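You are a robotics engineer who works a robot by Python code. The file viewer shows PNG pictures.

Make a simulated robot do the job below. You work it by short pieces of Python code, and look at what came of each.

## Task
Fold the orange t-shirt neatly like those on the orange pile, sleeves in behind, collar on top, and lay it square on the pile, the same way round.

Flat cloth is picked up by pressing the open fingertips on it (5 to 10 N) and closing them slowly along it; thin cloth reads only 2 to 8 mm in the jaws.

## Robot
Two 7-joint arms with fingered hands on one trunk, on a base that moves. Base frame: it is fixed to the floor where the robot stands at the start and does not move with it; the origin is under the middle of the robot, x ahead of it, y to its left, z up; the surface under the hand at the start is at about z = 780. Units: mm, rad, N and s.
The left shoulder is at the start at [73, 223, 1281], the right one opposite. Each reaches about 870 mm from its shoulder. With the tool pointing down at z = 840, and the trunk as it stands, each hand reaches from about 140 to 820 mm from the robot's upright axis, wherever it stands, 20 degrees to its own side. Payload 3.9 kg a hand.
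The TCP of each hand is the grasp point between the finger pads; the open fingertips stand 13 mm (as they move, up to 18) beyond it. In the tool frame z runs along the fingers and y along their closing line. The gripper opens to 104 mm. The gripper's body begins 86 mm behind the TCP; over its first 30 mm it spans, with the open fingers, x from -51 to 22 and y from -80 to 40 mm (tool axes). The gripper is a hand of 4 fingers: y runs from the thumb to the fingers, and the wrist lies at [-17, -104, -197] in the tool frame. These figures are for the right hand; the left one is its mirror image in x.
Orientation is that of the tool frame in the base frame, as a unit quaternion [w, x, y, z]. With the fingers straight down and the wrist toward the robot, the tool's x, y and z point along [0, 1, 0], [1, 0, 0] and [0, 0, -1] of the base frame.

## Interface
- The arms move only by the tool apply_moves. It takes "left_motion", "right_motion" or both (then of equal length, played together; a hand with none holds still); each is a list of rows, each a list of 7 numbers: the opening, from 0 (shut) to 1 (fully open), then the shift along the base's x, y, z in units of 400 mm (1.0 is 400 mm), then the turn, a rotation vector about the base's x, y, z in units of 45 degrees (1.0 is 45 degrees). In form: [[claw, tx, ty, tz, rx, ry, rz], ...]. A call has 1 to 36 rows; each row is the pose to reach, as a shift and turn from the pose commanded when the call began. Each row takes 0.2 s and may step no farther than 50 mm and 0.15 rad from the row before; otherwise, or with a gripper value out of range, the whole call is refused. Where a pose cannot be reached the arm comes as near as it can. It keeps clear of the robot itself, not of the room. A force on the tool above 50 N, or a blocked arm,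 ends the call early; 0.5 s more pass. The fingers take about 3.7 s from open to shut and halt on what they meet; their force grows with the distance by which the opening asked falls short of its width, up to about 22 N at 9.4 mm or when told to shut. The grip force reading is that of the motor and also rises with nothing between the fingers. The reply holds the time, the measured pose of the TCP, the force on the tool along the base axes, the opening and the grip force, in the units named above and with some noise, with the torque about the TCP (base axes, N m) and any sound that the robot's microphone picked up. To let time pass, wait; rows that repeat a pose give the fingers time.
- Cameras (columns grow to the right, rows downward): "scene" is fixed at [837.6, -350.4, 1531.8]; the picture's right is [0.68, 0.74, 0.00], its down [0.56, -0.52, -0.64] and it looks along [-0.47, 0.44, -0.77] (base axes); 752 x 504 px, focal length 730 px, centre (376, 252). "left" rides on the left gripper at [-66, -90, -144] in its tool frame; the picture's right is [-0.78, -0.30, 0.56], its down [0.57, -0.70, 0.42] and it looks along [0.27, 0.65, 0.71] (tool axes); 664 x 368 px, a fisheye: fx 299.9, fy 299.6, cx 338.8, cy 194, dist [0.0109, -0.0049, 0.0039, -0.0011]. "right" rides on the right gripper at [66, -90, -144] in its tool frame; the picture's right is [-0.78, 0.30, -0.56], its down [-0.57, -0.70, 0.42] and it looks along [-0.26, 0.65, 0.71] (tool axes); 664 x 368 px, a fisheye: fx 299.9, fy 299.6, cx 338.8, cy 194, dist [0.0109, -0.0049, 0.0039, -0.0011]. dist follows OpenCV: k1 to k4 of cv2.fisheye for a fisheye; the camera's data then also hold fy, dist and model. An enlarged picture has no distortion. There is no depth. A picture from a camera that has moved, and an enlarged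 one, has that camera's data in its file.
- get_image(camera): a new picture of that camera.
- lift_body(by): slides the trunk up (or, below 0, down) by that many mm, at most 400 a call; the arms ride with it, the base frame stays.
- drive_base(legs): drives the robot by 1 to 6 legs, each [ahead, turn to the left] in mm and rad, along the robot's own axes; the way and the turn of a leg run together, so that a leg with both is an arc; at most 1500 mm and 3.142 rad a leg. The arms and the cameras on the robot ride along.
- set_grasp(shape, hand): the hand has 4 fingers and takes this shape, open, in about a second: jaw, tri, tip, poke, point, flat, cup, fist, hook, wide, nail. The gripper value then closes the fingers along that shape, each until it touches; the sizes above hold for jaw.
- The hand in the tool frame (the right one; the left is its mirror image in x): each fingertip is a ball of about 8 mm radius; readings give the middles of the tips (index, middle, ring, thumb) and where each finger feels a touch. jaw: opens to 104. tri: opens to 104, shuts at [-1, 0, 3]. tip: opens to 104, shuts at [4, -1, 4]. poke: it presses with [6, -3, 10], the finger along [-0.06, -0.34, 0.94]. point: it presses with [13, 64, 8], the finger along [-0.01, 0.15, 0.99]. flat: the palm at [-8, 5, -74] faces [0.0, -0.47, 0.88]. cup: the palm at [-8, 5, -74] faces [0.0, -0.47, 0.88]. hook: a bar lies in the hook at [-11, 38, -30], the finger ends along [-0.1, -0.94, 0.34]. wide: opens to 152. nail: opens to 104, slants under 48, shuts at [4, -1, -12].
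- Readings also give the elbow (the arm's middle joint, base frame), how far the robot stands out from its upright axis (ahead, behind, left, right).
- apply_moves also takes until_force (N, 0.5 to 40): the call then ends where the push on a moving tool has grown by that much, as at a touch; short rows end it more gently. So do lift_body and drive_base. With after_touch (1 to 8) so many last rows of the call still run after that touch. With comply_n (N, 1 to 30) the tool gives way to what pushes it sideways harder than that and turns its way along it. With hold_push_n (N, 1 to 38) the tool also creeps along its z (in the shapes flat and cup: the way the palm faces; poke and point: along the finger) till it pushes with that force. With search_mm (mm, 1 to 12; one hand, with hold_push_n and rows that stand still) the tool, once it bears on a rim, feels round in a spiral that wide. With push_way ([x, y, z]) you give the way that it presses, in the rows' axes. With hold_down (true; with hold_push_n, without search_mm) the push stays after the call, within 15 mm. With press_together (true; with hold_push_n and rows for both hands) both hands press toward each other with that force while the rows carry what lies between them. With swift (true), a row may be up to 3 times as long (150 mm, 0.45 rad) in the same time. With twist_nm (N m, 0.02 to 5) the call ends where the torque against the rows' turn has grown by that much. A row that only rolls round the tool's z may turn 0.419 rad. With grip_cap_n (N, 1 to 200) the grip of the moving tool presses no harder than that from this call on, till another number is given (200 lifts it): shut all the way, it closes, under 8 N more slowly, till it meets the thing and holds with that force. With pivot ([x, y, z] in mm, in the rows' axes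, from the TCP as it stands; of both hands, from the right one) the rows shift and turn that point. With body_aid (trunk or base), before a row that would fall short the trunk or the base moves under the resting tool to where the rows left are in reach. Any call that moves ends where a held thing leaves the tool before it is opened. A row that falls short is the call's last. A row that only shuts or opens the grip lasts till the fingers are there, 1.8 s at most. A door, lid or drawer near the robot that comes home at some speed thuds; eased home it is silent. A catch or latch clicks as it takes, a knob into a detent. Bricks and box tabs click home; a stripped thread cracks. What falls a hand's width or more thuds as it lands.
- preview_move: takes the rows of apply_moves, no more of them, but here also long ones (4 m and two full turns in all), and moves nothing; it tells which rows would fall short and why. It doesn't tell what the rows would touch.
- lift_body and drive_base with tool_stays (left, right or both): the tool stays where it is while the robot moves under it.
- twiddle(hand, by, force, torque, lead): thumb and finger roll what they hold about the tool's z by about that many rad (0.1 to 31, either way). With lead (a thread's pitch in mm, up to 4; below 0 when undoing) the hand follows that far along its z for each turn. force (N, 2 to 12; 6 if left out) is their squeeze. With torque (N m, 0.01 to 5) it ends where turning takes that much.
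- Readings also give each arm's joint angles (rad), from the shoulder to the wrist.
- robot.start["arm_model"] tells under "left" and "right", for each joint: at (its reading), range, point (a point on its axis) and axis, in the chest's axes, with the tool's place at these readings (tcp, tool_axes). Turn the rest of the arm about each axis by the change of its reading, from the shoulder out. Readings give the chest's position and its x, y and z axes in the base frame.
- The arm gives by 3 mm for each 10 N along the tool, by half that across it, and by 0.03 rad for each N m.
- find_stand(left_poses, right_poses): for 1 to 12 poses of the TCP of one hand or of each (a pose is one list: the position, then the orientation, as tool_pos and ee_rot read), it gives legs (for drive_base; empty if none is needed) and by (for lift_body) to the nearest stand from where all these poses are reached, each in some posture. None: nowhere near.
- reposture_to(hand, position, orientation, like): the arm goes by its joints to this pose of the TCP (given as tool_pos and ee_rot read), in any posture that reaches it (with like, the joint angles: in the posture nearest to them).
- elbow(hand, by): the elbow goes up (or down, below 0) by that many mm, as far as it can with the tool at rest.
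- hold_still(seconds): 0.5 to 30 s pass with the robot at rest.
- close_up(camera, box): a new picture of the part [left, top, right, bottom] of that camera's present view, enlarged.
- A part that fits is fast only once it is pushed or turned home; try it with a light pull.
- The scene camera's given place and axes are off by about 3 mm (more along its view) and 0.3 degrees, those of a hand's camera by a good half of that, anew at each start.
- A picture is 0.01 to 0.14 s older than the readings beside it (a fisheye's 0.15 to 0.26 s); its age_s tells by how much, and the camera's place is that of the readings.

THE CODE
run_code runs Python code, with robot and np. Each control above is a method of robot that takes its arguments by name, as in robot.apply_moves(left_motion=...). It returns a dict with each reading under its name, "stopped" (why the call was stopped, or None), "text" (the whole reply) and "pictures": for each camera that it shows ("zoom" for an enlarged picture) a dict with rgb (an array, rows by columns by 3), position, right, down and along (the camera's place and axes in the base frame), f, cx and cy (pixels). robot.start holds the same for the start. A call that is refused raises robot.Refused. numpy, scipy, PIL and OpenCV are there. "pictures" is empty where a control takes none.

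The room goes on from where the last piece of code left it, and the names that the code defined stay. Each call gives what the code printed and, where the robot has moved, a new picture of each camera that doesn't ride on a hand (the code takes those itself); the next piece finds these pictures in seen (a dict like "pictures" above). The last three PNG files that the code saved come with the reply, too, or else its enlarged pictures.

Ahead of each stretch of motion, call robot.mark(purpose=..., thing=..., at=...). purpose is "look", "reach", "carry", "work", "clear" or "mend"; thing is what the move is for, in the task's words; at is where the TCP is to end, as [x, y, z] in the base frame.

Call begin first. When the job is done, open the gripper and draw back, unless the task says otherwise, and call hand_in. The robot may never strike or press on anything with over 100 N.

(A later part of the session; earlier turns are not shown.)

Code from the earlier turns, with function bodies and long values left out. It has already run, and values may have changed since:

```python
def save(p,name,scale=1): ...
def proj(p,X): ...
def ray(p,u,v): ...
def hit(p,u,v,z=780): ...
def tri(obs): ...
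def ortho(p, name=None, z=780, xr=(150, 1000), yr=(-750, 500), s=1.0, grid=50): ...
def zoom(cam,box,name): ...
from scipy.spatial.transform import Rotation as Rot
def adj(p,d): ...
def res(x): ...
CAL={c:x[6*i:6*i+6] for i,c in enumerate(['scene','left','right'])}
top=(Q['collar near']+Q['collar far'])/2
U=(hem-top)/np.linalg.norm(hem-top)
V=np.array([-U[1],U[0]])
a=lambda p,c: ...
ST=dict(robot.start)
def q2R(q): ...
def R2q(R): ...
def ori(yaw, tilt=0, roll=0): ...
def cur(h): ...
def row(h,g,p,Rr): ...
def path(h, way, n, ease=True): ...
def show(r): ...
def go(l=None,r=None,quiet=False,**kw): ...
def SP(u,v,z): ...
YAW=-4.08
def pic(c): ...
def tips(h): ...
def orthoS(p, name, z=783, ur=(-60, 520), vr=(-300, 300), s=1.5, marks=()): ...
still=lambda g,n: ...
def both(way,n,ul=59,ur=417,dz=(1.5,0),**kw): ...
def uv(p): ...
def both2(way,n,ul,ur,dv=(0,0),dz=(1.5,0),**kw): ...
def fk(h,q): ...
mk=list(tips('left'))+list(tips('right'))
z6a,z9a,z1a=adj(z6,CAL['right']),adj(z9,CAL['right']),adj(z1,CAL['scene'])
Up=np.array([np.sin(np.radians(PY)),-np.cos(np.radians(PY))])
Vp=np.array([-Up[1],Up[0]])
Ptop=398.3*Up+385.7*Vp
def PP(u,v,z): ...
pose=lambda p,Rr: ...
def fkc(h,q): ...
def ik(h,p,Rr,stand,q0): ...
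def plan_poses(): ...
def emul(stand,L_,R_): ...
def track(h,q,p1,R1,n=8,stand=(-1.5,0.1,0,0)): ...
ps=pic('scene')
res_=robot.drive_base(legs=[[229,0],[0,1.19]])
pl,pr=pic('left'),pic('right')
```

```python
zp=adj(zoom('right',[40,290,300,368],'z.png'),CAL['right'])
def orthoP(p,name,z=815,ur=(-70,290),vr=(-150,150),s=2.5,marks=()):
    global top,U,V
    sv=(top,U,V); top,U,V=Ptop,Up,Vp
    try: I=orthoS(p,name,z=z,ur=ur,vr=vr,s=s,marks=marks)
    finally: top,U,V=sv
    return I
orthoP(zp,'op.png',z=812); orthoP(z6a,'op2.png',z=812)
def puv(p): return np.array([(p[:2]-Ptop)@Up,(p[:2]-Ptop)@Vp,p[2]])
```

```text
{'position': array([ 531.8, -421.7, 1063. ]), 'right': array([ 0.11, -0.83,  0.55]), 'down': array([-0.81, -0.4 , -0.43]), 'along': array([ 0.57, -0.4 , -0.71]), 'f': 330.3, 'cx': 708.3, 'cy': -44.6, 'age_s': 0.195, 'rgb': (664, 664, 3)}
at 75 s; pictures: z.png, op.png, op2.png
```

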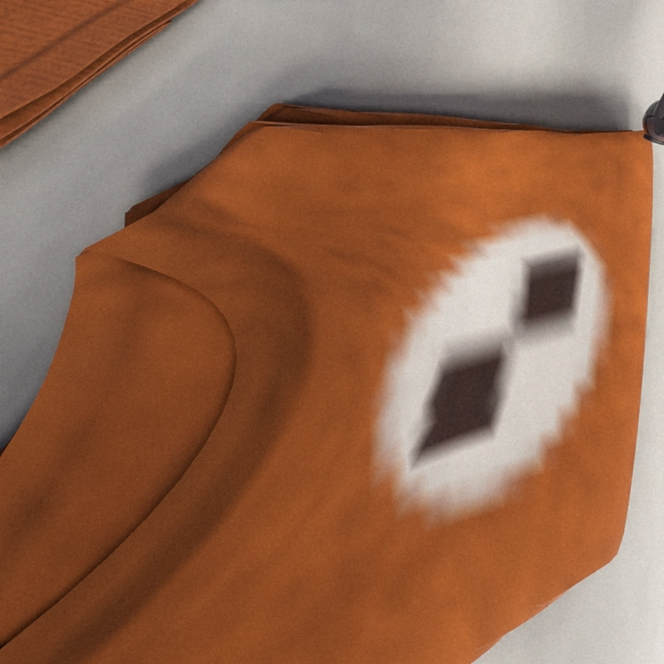

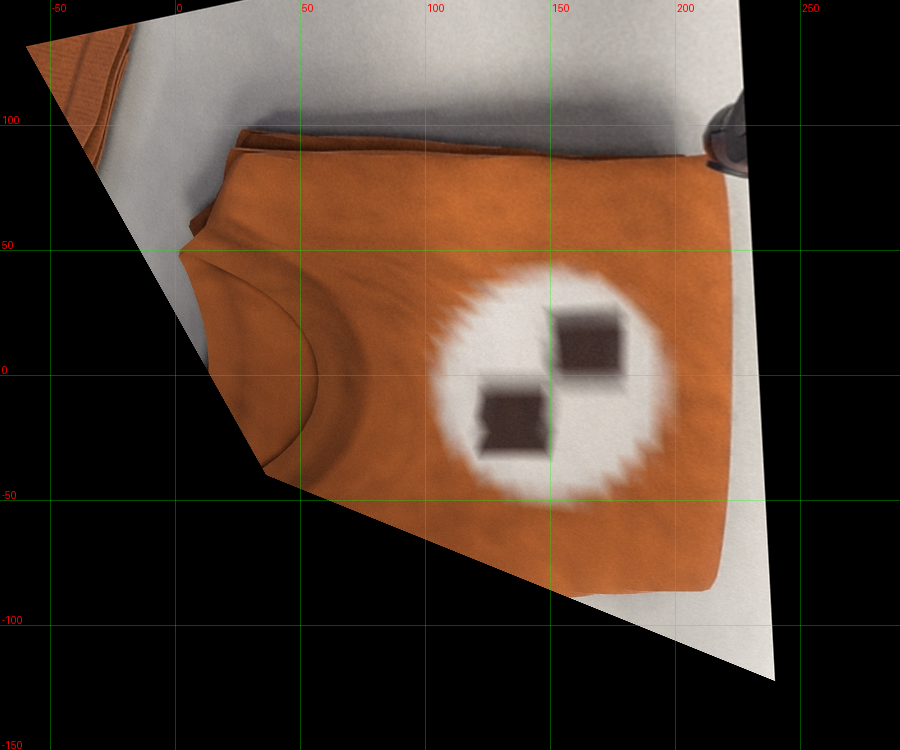

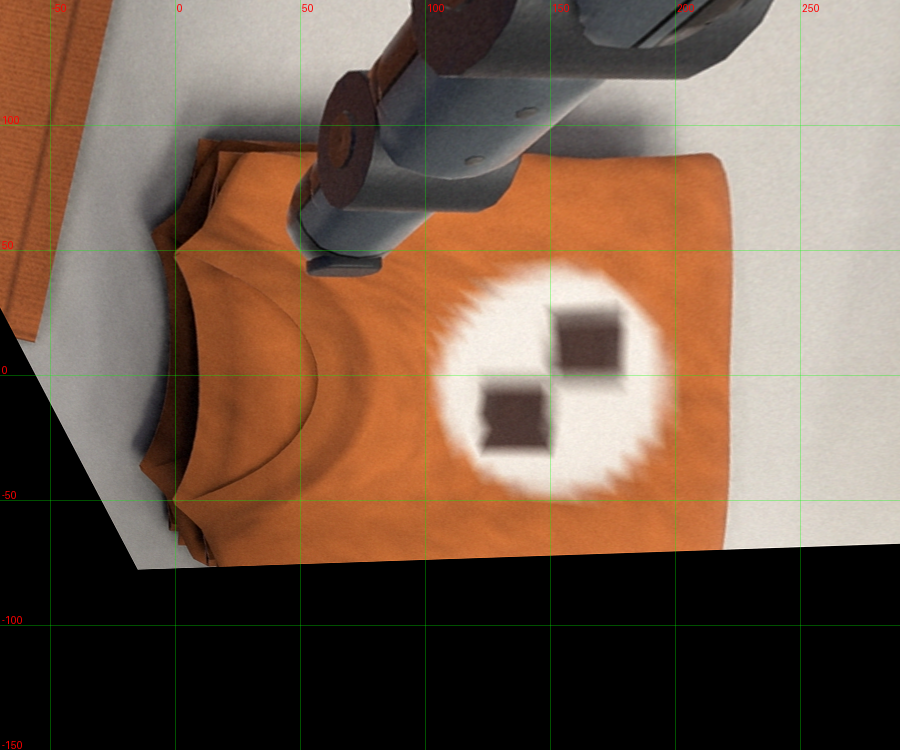

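```python
robot.mark(purpose='reach',thing='orange t-shirt, fingertips onto the strip to smooth it',at=SP(295,-29,800).tolist())
res_=robot.lift_body(by=-60); ST.update(res_); print(res_['stopped'],res_['left_tool_pos'],res_['right_tool_pos'])
l=path('left',[(0.75,.8,SP(85,-10,852),ori(YAW,2)),(1,.8,SP(62,-17,828),ori(YAW,2))],14)
r=path('right',[(0.75,.82,SP(312,-28,852),ori(YAW,1)),(1,.84,SP(295,-29,826),ori(YAW,1))],14)
print(robot.preview_move(left_motion=l,right_motion=r)['text'].split('\n')[0])
print(track('left',np.array(ST['left_joint angles']),SP(62,-17,828),ori(YAW,2),stand=(53.4,-226.8,-0.153,-60))[1])
res_=go(l,r)
pl,pr,ps=pic('left'),pic('right'),pic('scene'); mk=list(tips('left'))+list(tips('right'))
orthoS(pl,'ol.png',z=800,marks=mk,vr=(-180,120),s=2); orthoS(pr,'or.png',z=797,marks=mk,vr=(-180,120),s=2); orthoS(ps,'os.png',z=800,marks=mk,vr=(-180,120),s=2)
```

```text
None [700.9, -309.5, 861.7] [604.9, -504.9, 860.1]
every row is in reach
[  9.  44.  76. 106. 133. 156. 175. 191.]
Traceback (most recent call last):
  File "code52", line 8, in <module>
    res_=go(l,r)
  File "code9", line 36, in go
    res_=robot.apply_moves(**a,**kw); ST.update(res_)
Refused: row 4 steps farther than a row can; nothing moved
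at 76 s; pictures: scene
```

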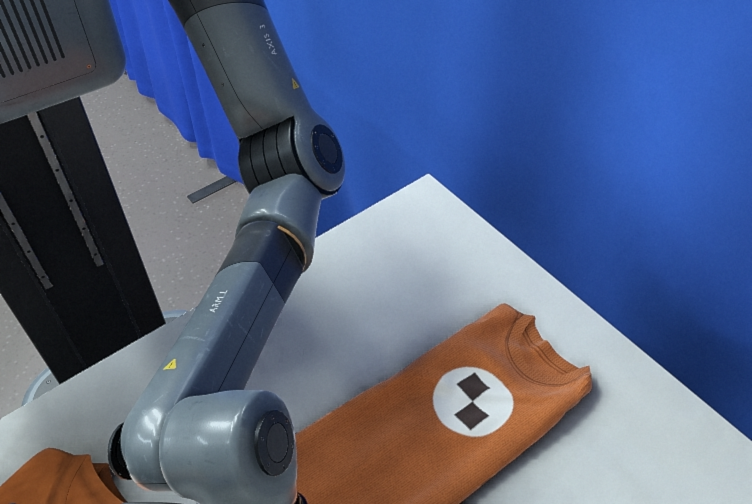

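```python
l=path('left',[(0.78,.8,SP(85,-10,852),ori(YAW,2)),(1,.8,SP(62,-17,828),ori(YAW,2))],17)
r=path('right',[(0.78,.82,SP(312,-28,852),ori(YAW,1)),(1,.84,SP(295,-29,826),ori(YAW,1))],17)
res_=go(l,r)
pl,pr,ps=pic('left'),pic('right'),pic('scene'); mk=list(tips('left'))+list(tips('right'))
orthoS(pl,'ol.png',z=800,marks=mk,vr=(-180,120),s=2); orthoS(pr,'or.png',z=797,marks=mk,vr=(-180,120),s=2); orthoS(ps,'os.png',z=800,marks=mk,vr=(-180,120),s=2)
```

```text
t 80.0 stopped None
left [623.6, 92.9, 827.2] F [-0.2, 0.1, 0.5] w 85.6 gf 0.0 tips [[-11.0, 49.2, 3.7], [10.3, 49.0, 4.4], [34.7, 49.3, -0.4], [1.0, -52.3, 2.6]] q [-0.166, 0.784, -0.094, 1.936, 0.485, -0.979, 0.433] elb [170.8, 187.0, 1011.8]
right [594.3, -138.8, 825.7] F [0.1, 0.2, 0.3] w 85.6 gf 0.1 tips [[12.3, 51.4, 5.1], [-11.5, 51.0, 4.5], [-33.9, 50.5, 0.9], [0.3, -52.3, 3.1]] q [0.716, -0.009, -1.175, 1.346, 0.012, -1.37, 1.304] elb [288.8, -434.7, 1006.1]
left joints allow a turn about the tool's z of [3.491, -0.698]
right joints allow a turn about the tool's z of [0.349, -2.094]
stops so far 1
at 80 s; pictures: scene, ol.png, or.png, os.png
```

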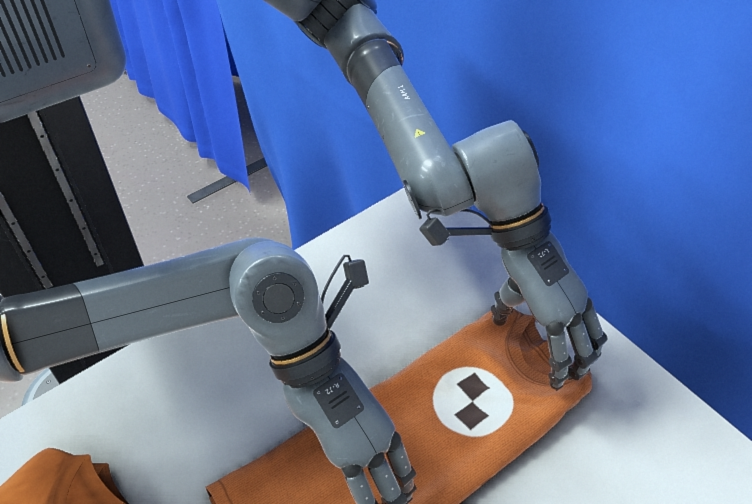

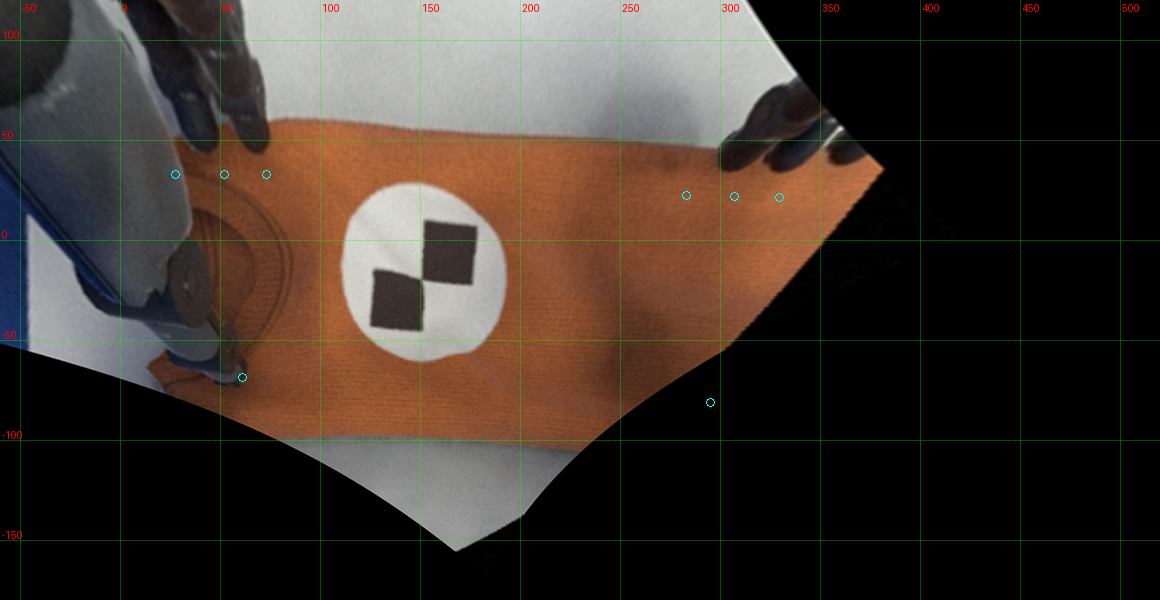

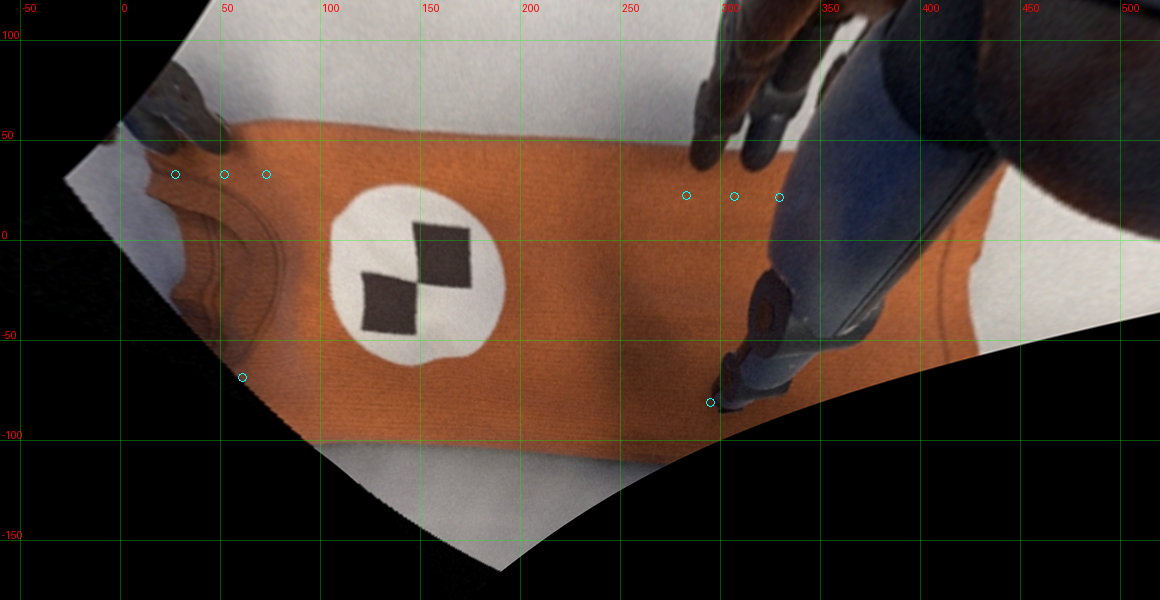

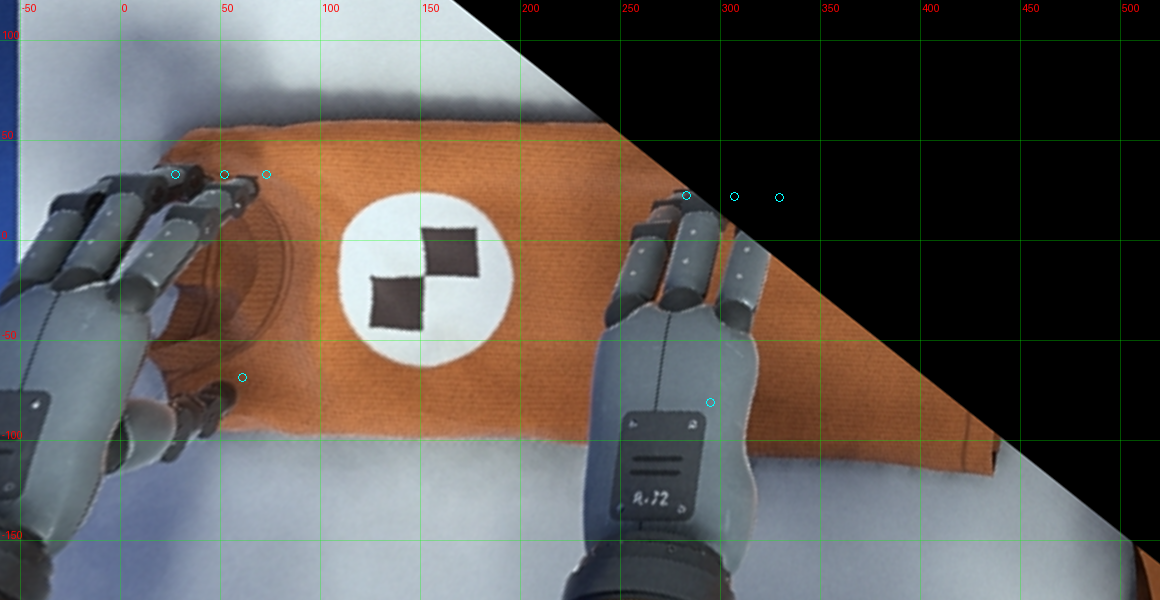

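```python
robot.mark(purpose='work',thing='orange t-shirt, smooth the collar and body across',at=SP(295,-29,797).tolist())
l=path('left',[(1,.8,SP(62,-17,801),ori(YAW,2))],3)
r=path('right',[(1,.84,SP(295,-30,799.5),ori(YAW,1))],3)
go(l,r,quiet=True)
gl=[.8,.8,.8,.84,.88,.92,.96,1,1]; gr=[.84,.84,.84,.87,.9,.93,.97,1,1]
res_=go([[x,0,0,0,0,0,0] for x in gl],[[x,0,0,0,0,0,0] for x in gr],hold_push_n=4)
pl,pr,ps=pic('left'),pic('right'),pic('scene'); mk=list(tips('left'))+list(tips('right'))
orthoS(pr,'or.png',z=795,marks=mk,vr=(-180,120),s=2); orthoS(ps,'os.png',z=797,marks=mk,vr=(-180,120),s=2)
zoom('scene',[330,280,650,504],'z.png');
```

```text
t 99.0 stopped None
left [623.8, 93.0, 797.6] F [0.2, 0.0, 4.2] w 88.2 gf 0.0 tips [[-11.0, 49.0, 5.4], [11.1, 60.4, 4.2], [35.2, 59.7, -0.4], [-1.6, -55.9, 1.3]] q [-0.164, 0.745, -0.129, 1.862, 0.445, -0.908, 0.421] elb [170.1, 178.0, 1005.1]
right [593.6, -138.0, 796.5] F [0.6, 0.2, 4.4] w 90.8 gf 0.1 tips [[11.8, 58.9, 3.3], [-11.0, 60.2, 4.5], [-34.7, 59.7, 0.8], [0.8, -54.3, 2.1]] q [0.71, -0.019, -1.218, 1.264, 0.003, -1.3, 1.344] elb [286.1, -431.0, 1005.1]
left_mean force [0.29, 0.18, 3.66]
right_mean force [0.32, 0.09, 3.83]
left joints allow a turn about the tool's z of [3.491, -0.698]
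right joints allow a turn about the tool's z of [0.349, -2.094]
stops so far 1
{'position': array([ 837.6, -350.4, 1531.8]), 'right': array([0.68, 0.74, 0.  ]), 'down': array([ 0.56, -0.52, -0.64]), 'along': array([-0.47,  0.44, -0.77]), 'f': 1643.4, 'cx': 119.5, 'cy': -63.0, 'age_s': 0.116, 'rgb': (504, 752, 3)}
at 100 s; pictures: scene, or.png, os.png, z.png
```

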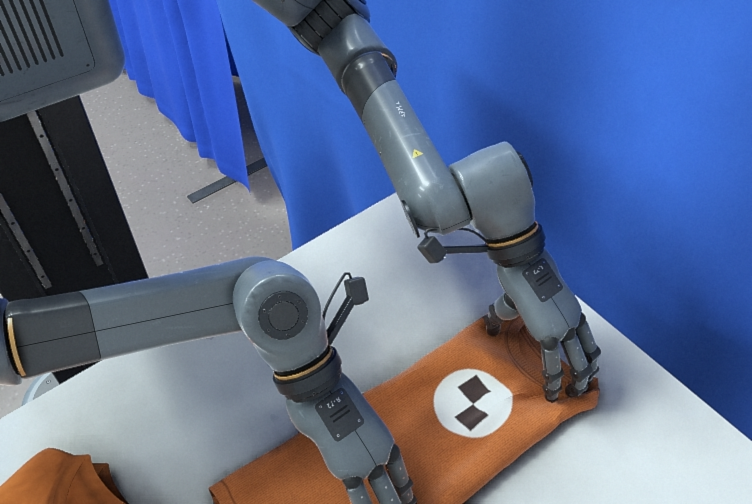

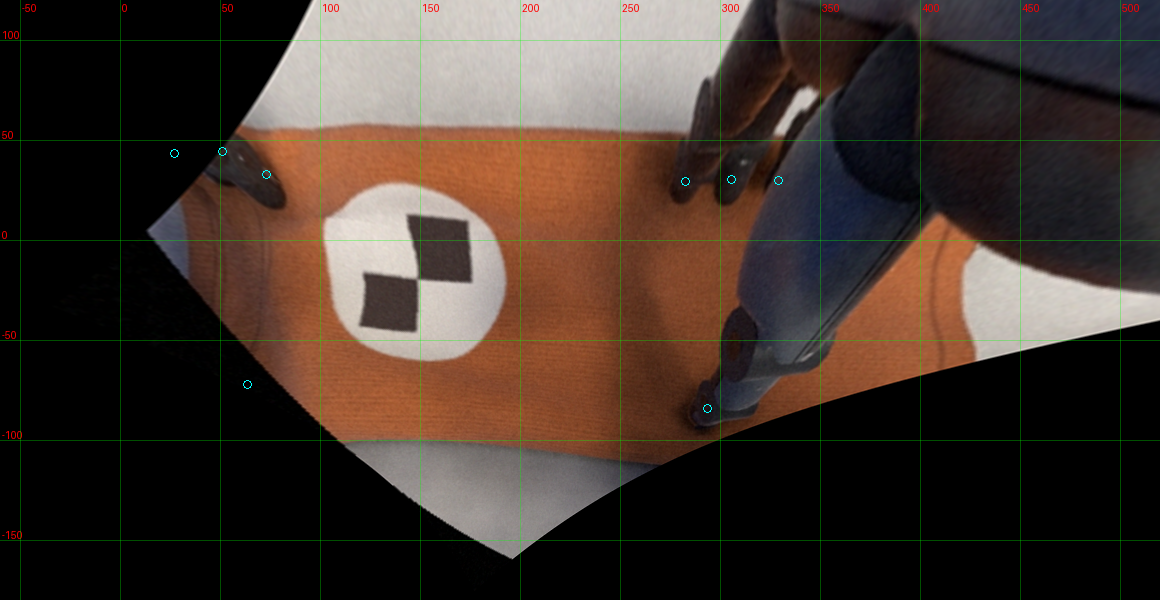

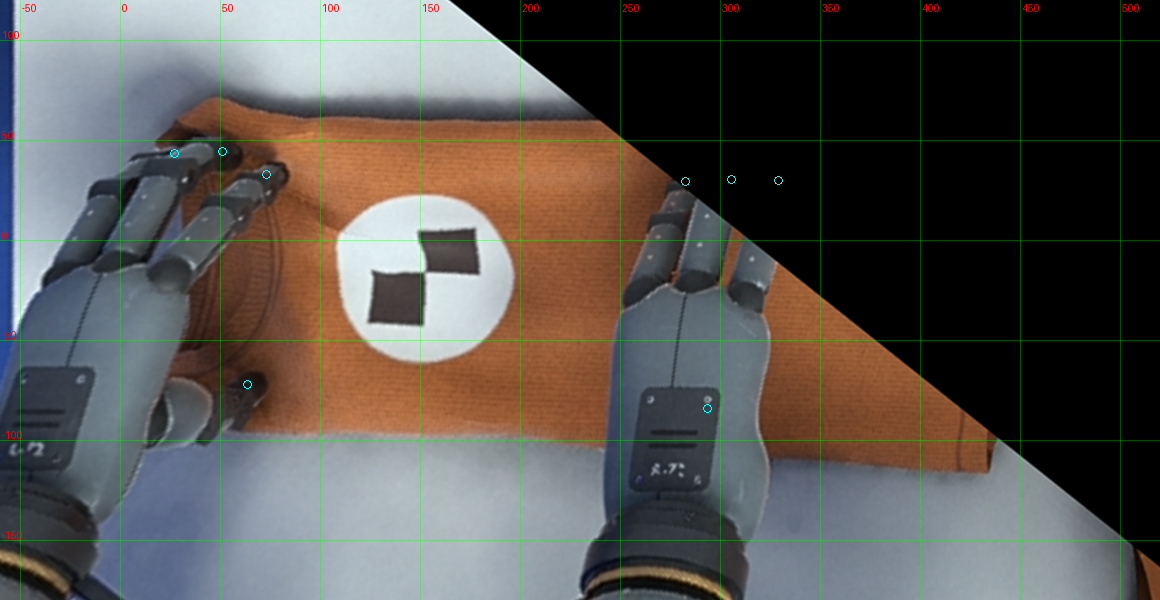

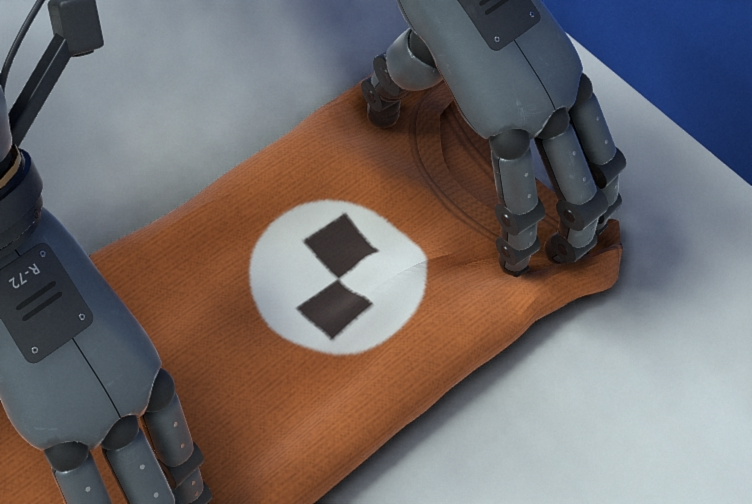

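```python
robot.mark(purpose='reach',thing='orange t-shirt, cross fold line at half length',at=SP(239,-78,800).tolist())
g=.55
l=path('left',[(0.17,1,SP(63,-17,836),ori(YAW,2)),(0.55,.7,SP(140,12,858),ori(YAW-45,1)),(0.88,g,SP(228,28,848),ori(YAW-86,0)),(1,g,SP(239,28,834),ori(YAW-90,0))],20,ease=False)
r=path('right',[(0.17,1,SP(296,-30,835),ori(YAW,1)),(0.55,.7,SP(305,-62,858),ori(YAW+45,1)),(0.88,g,SP(252,-78,848),ori(YAW+86,0)),(1,g,SP(239,-78,834),ori(YAW+90,0))],20,ease=False)
def steps(rows):
    a=np.array([[0]*7]+rows); d=np.linalg.norm(np.diff(a[:,1:4],axis=0),axis=1)*400
    Rs=Rot.from_rotvec(a[:,4:]*np.pi/4); return d.max().round(1),(Rs[1:]*Rs[:-1].inv()).magnitude().max().round(3)
print(steps(l),steps(r))
t=robot.preview_move(left_motion=l,right_motion=r)['text']; print(t)
if 'every row' in t:
    res_=go(l,r)
    pl,pr,ps=pic('left'),pic('right'),pic('scene'); mk=list(tips('left'))+list(tips('right'))
    orthoS(pl,'ol.png',z=797,marks=mk,vr=(-180,120),s=2); orthoS(pr,'or.png',z=797,marks=mk,vr=(-180,120),s=2); orthoS(ps,'os.png',z=797,marks=mk,vr=(-180,120),s=2)
```

```text
(np.float64(16.1), np.float64(0.137)) (np.float64(13.9), np.float64(0.137))
every row is in reach
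left fingertips at the last pose, as now bent (base frame): [[640.0, -134.0, 827.0], [661.0, -146.0, 827.0], [685.0, -148.0, 832.0], [657.0, -31.0, 831.0]]
right fingertips at the last pose, as now bent (base frame): [[541.0, -19.0, 829.0], [564.0, -20.0, 828.0], [588.0, -22.0, 831.0], [545.0, -134.0, 831.0]]
t 104.8 stopped None
left [654.7, -86.5, 831.9] F [-0.1, 0.5, 0.2] w 57.2 gf 0.0 tips [[-9.8, 36.2, 4.1], [11.2, 35.7, 3.9], [33.2, 37.0, 0.3], [-0.3, -37.5, 3.5]] q [0.524, 0.791, -0.476, 1.478, 1.492, -1.333, -1.121] elb [346.9, 137.0, 1056.2]
right [549.6, -78.6, 832.1] F [0.1, 0.0, 0.4] w 57.2 gf 0.1 tips [[10.4, 35.8, 4.4], [-10.9, 37.2, 4.4], [-32.2, 37.4, 1.0], [0.3, -37.2, 3.3]] q [1.031, 0.141, -1.236, 1.342, 1.253, -0.909, -0.412] elb [351.0, -465.2, 1078.0]
left joints allow a turn about the tool's z of [2.094, -1.396]
right joints allow a turn about the tool's z of [1.571, -0.698]
stops so far 1
at 105 s; pictures: scene, ol.png, or.png, os.png
```

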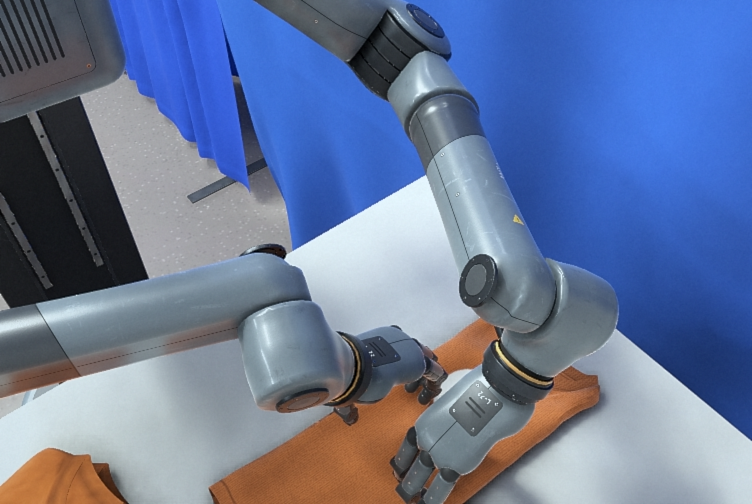

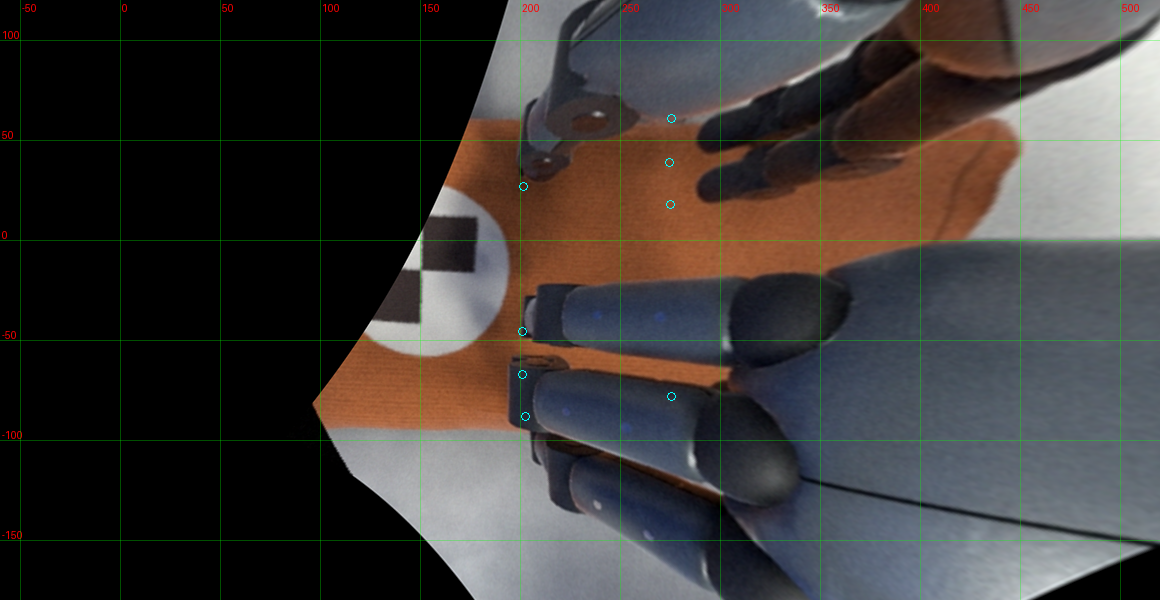

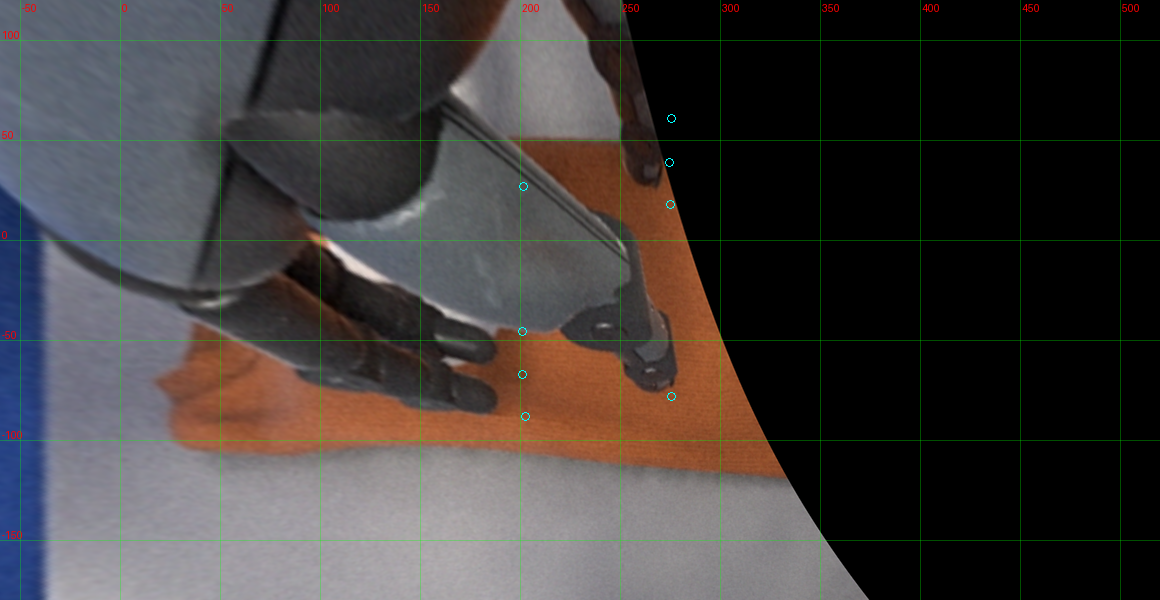

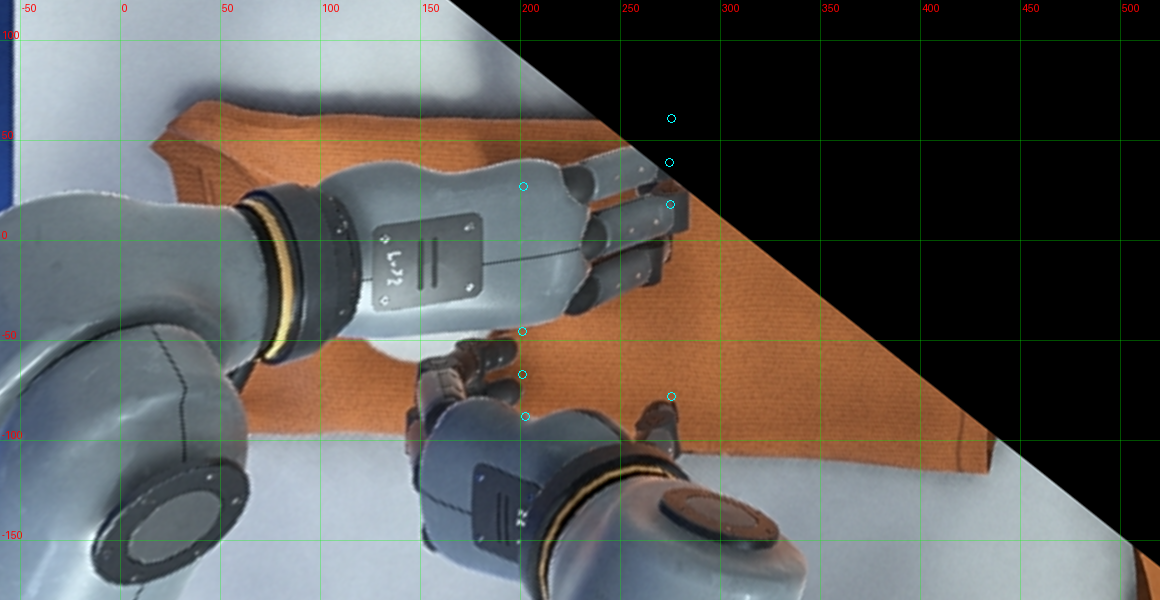

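```python
robot.mark(purpose='reach',thing='orange t-shirt, cross fold line at half length',at=SP(237,-84,797).tolist())
l=path('left',[(0.5,g,SP(241,33,818),ori(YAW-91,.5)),(1,g,SP(241,33,802),ori(YAW-92,.5))],4,ease=False)
r=path('right',[(0.5,g,SP(237,-84,818),ori(YAW+89,0)),(1,g,SP(237,-84,801),ori(YAW+88,0))],4,ease=False)
go(l,r,quiet=True)
res_=go(still(g,5),still(g,5),hold_push_n=7)
print(res_['left_ft_torque'],res_['right_ft_torque'])
pl,pr=pic('left'),pic('right'); save(pl,'l.png',2); save(pr,'r.png',2)
```

```text
t 107.5 stopped None
left [659.9, -89.0, 798.7] F [0.9, 0.9, 5.3] w 57.2 gf 0.0 tips [[-9.8, 36.2, 4.1], [11.2, 35.7, 3.9], [33.2, 37.0, 0.3], [0.3, -37.2, 3.4]] q [0.555, 0.723, -0.504, 1.33, 1.497, -1.321, -1.248] elb [354.9, 118.0, 1049.0]
right [543.6, -76.6, 797.9] F [0.8, 0.1, 7.6] w 57.2 gf 0.1 tips [[10.4, 35.8, 4.4], [-11.6, 36.1, 4.3], [-32.2, 37.4, 1.0], [0.3, -37.2, 3.3]] q [0.979, 0.11, -1.272, 1.288, 1.204, -0.841, -0.408] elb [340.7, -459.1, 1063.0]
left_mean force [0.69, 0.5, 3.4]
right_mean force [0.92, -0.22, 4.09]
left joints allow a turn about the tool's z of [1.92, -1.222]
right joints allow a turn about the tool's z of [1.396, -0.698]
stops so far 1
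[0.01, -0.02, -0.03] [0.11, -0.01, -0.01]
at 107 s; pictures: scene, l.png, r.png
```

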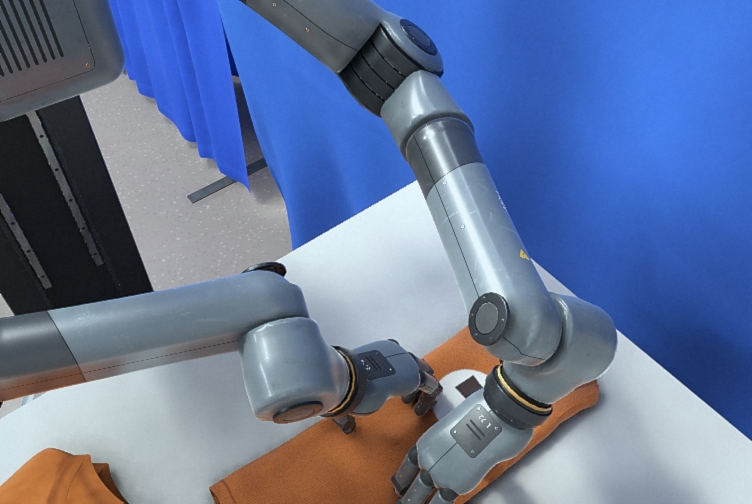

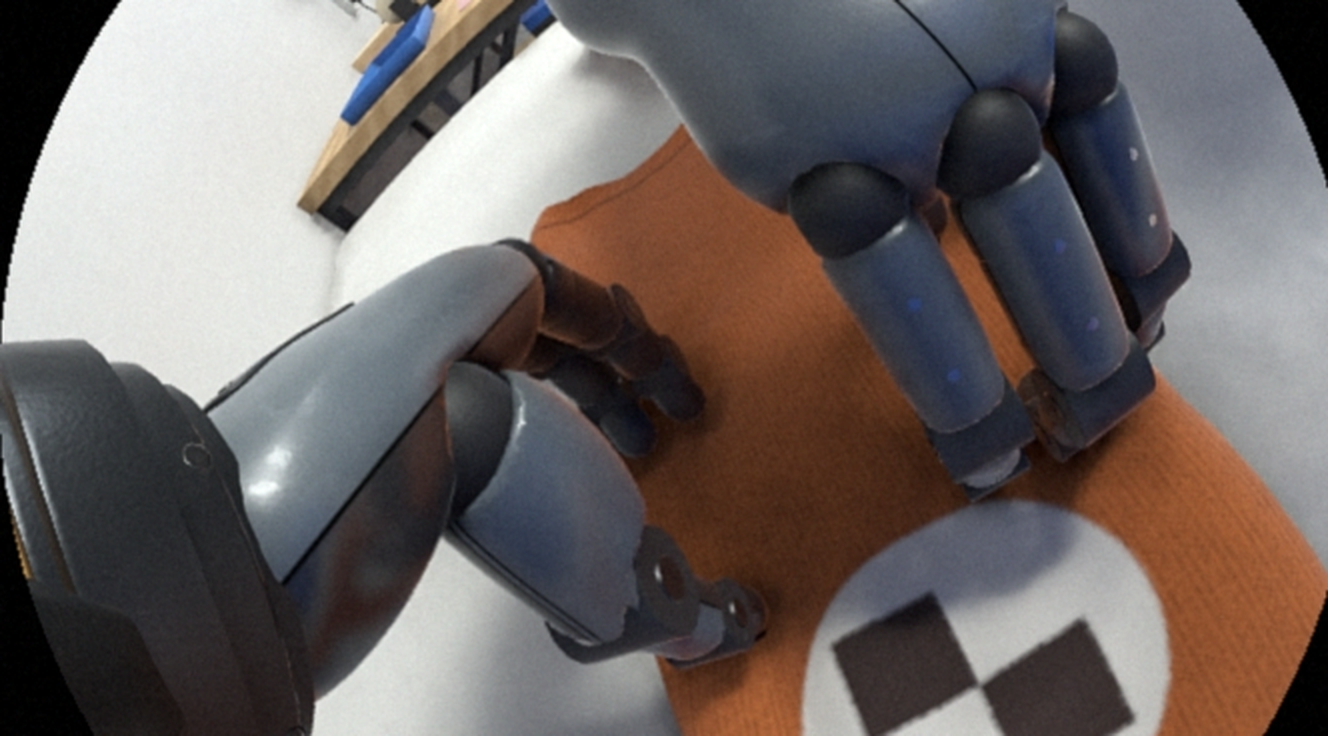

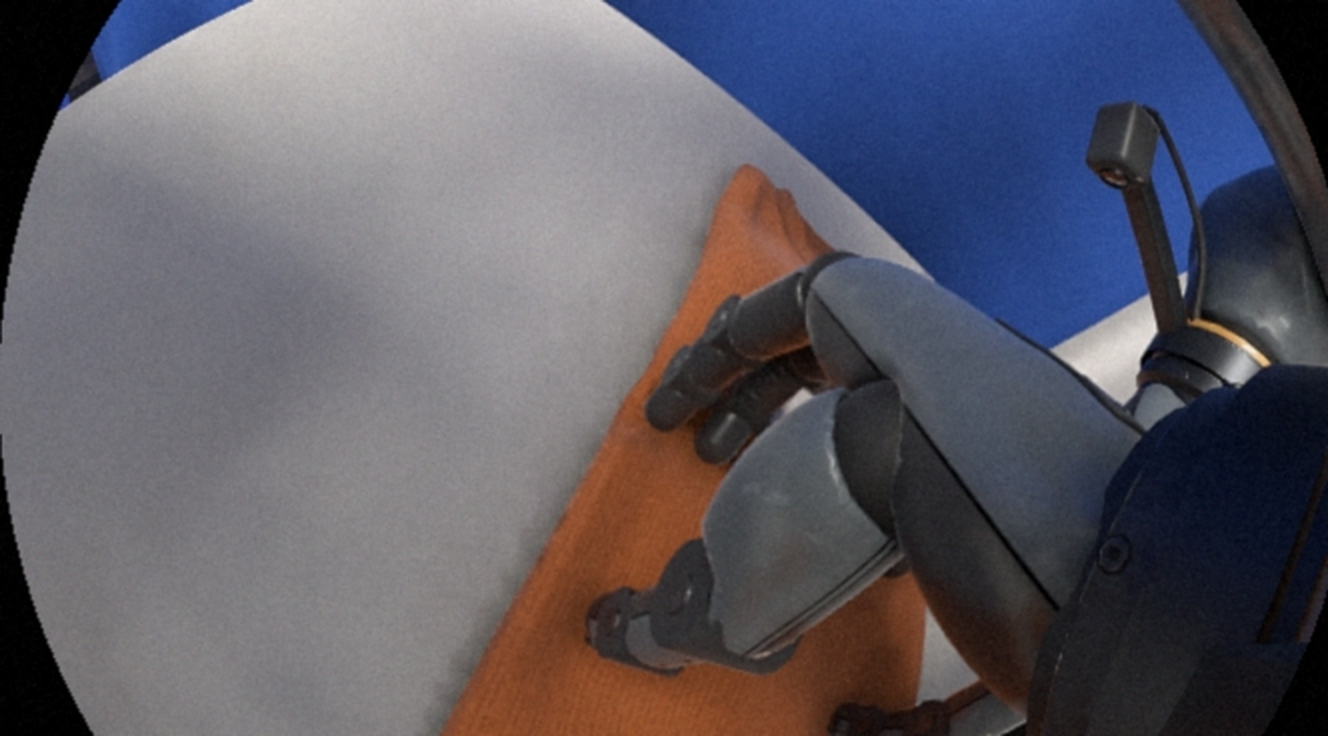

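```python
robot.mark(purpose='work',thing='orange t-shirt, pinch up the cross fold',at=SP(237,-87,797).tolist())
gs=[.55]+list(np.linspace(.51,0,13))+[0]
mkrows=lambda sg:[[float(x),*(sg*V*3*min(1,(i+1)/4)/400).tolist(),0,0,0,0] for i,x in enumerate(gs)]
res_=go(mkrows(1),mkrows(-1),hold_push_n=8)
pl,pr=pic('left'),pic('right'); save(pl,'l.png',2); save(pr,'r.png',2)
zoom('scene',[200,280,620,504],'z.png');
```

```text
t 111.3 stopped None
left [662.0, -90.6, 797.7] F [-1.4, 0.0, 9.5] w 12.4 gf 22.2 tips [[-8.2, 13.3, 3.1], [11.2, 14.4, 3.0], [30.3, 9.4, -0.3], [-0.9, -5.9, -0.1]] q [0.571, 0.712, -0.508, 1.3, 1.503, -1.328, -1.26] elb [357.9, 114.0, 1049.0]
right [540.5, -75.2, 797.5] F [2.2, 1.0, 8.3] w 11.4 gf 21.9 tips [[8.5, 14.0, 2.3], [-10.2, 14.0, 3.3], [-29.4, 10.9, 1.0], [0.3, -6.1, 1.2]] q [0.974, 0.112, -1.276, 1.297, 1.196, -0.84, -0.4] elb [340.9, -459.3, 1061.8]
left_mean force [-1.2, -0.12, 7.88]
right_mean force [1.85, 1.16, 7.96]
left joints allow a turn about the tool's z of [1.047, -1.222]
right joints allow a turn about the tool's z of [1.396, -0.698]
stops so far 1
{'position': array([ 837.6, -350.4, 1531.8]), 'right': array([0.68, 0.74, 0.  ]), 'down': array([ 0.56, -0.52, -0.64]), 'along': array([-0.47,  0.44, -0.77]), 'f': 1307.8, 'cx': 315.1, 'cy': 52.8, 'age_s': 0.128, 'rgb': (504, 752, 3)}
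at 112 s; pictures: scene, l.png, r.png, z.png
```

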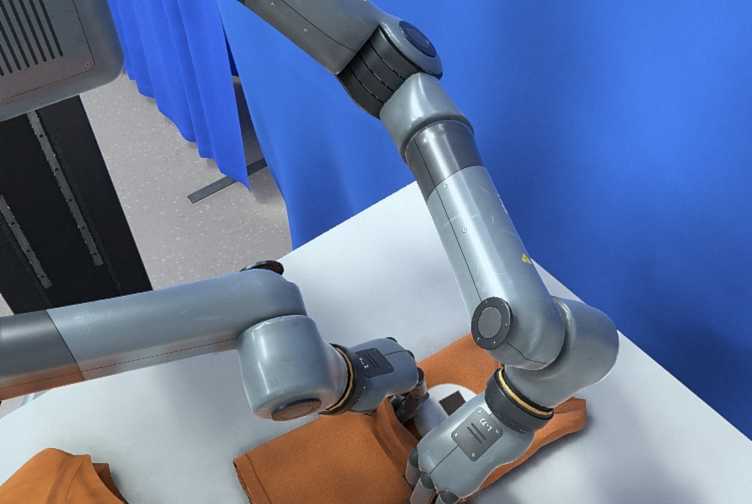

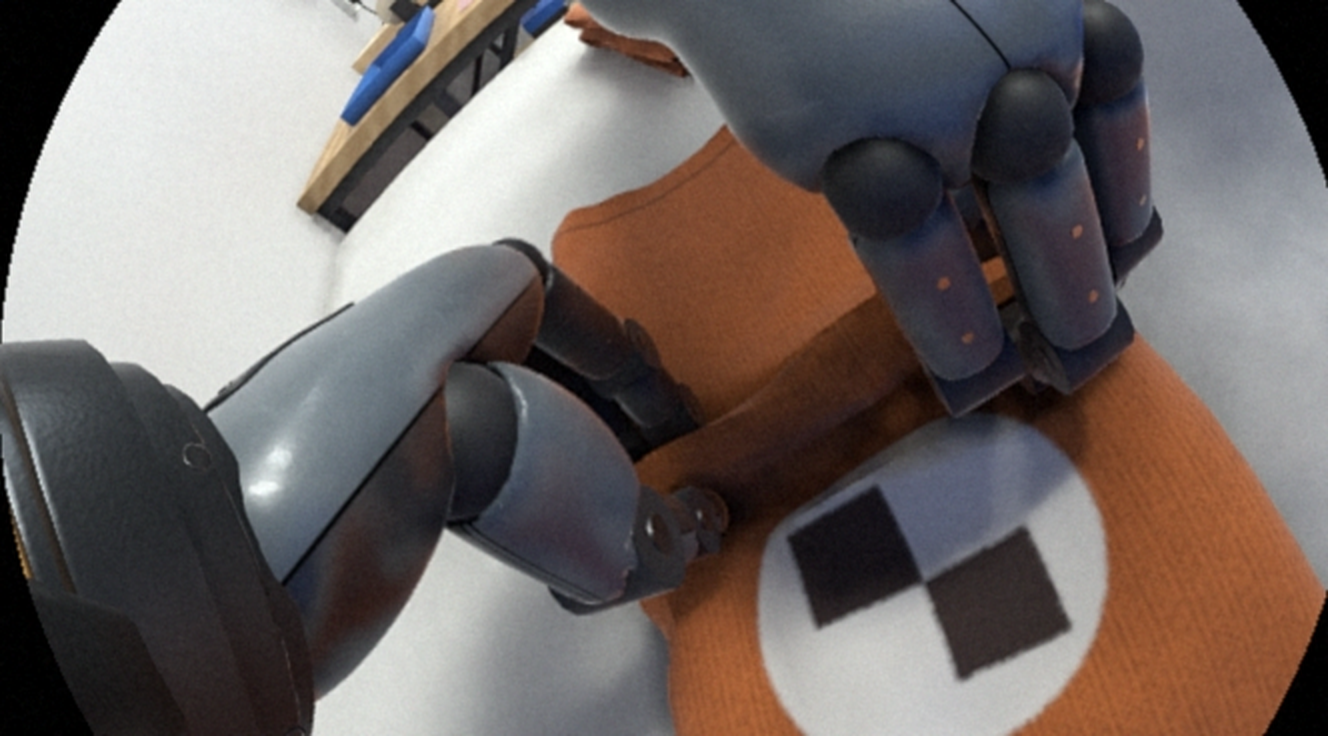

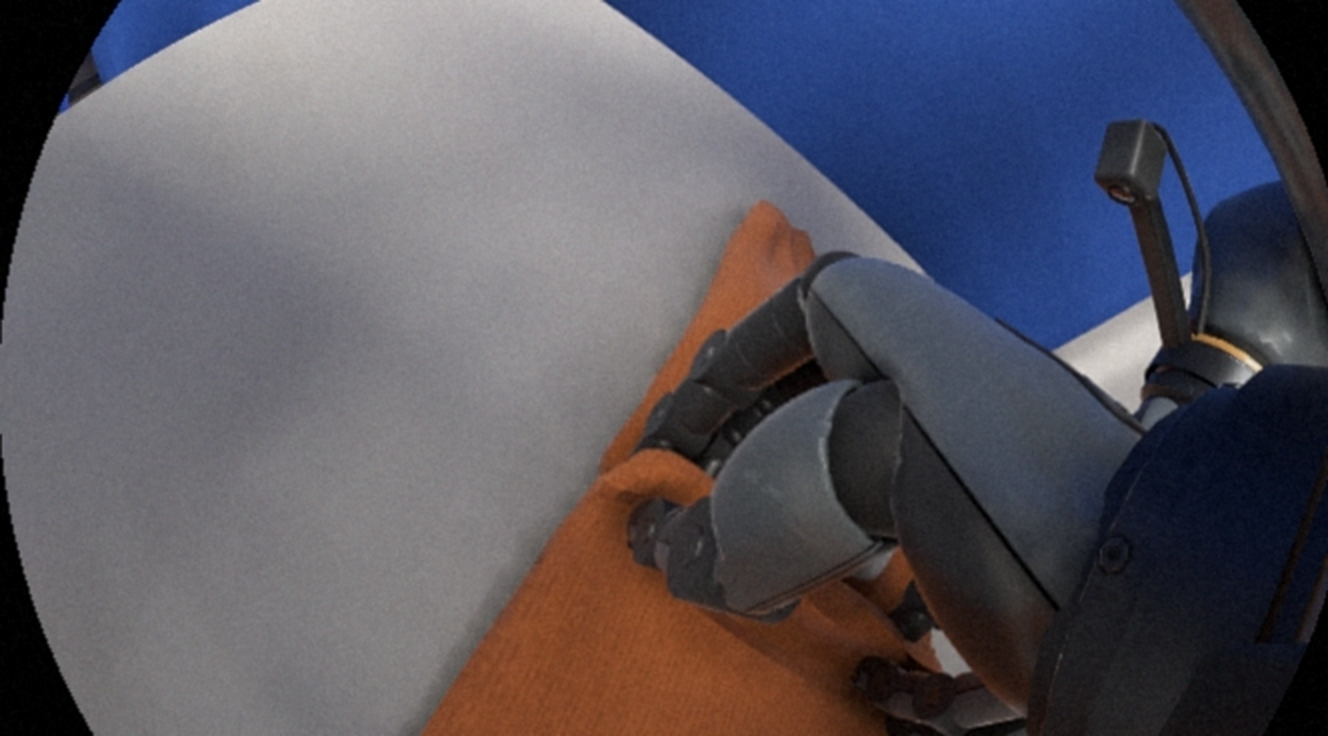

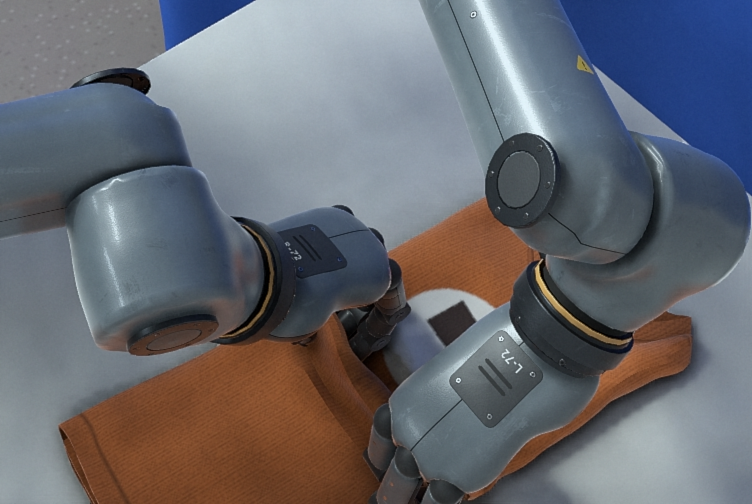

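```python
def carry(way,n,d=121,dz=(0.5,0),**kw):
    # way: (t, grip, centre xy, z, yaw of the pinch line, lean)
    def one(h,sg):
        w=[]
        for t,g,c,z,yw,ti in way:
            e=np.array([np.cos(np.radians(yw)),np.sin(np.radians(yw))])
            w.append((t,g,np.r_[np.asarray(c)[:2]+sg*e*d/2,z+dz[0 if sg>0 else 1]],ori(yw+1-sg*90,-sg*ti)))
        return path(h,w,n,**kw)
    return one('left',1),one('right',-1)
C0=(cur('left')[0]+cur('right')[0])[:2]/2
robot.mark(purpose='work',thing='orange t-shirt, lift at half length to fold it',at=[540,-85,1015])
l,r=carry([(1,0,C0+[-1,-8],1018,-7,0)],13)
print(steps(l),steps(r)); t=robot.preview_move(left_motion=l,right_motion=r)['text']; print(t.split('\n')[0])
if 'every row' in t:
    res_=go(l,r)
    pl,pr=pic('left'),pic('right'); save(pl,'l.png',2); save(pr,'r.png',2)
    zoom('scene',[250,230,650,504],'z.png');
```

```text
(np.float64(21.2), np.float64(0.002)) (np.float64(21.2), np.float64(0.001))
every row is in reach
t 114.9 stopped None
left [661.2, -96.0, 1013.7] F [-0.2, 0.4, 0.0] w 11.6 gf 22.0 tips [[-8.2, 13.3, 3.1], [11.1, 14.5, 3.2], [29.6, 9.8, 0.3], [-0.9, -5.9, -0.1]] q [0.717, 0.897, -0.333, 1.632, 1.641, -1.604, -0.885] elb [379.9, 145.9, 1113.2]
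right [540.9, -86.1, 1013.0] F [0.9, 0.2, -0.4] w 10.0 gf 21.7 tips [[8.5, 14.0, 2.3], [-10.2, 14.0, 3.3], [-30.1, 9.2, 1.4], [0.3, -6.1, 1.2]] q [1.216, 0.269, -1.023, 1.646, 1.323, -1.196, -0.145] elb [379.2, -491.0, 1142.0]
left joints allow a turn about the tool's z of [2.269, -1.222]
right joints allow a turn about the tool's z of [1.92, -1.222]
stops so far 1
{'position': array([ 837.6, -350.4, 1531.8]), 'right': array([0.68, 0.74, 0.  ]), 'down': array([ 0.56, -0.52, -0.64]), 'along': array([-0.47,  0.44, -0.77]), 'f': 1343.5, 'cx': 239.9, 'cy': 40.5, 'age_s': 0.105, 'rgb': (504, 752, 3)}
at 116 s; pictures: scene, l.png, r.png, z.png
```

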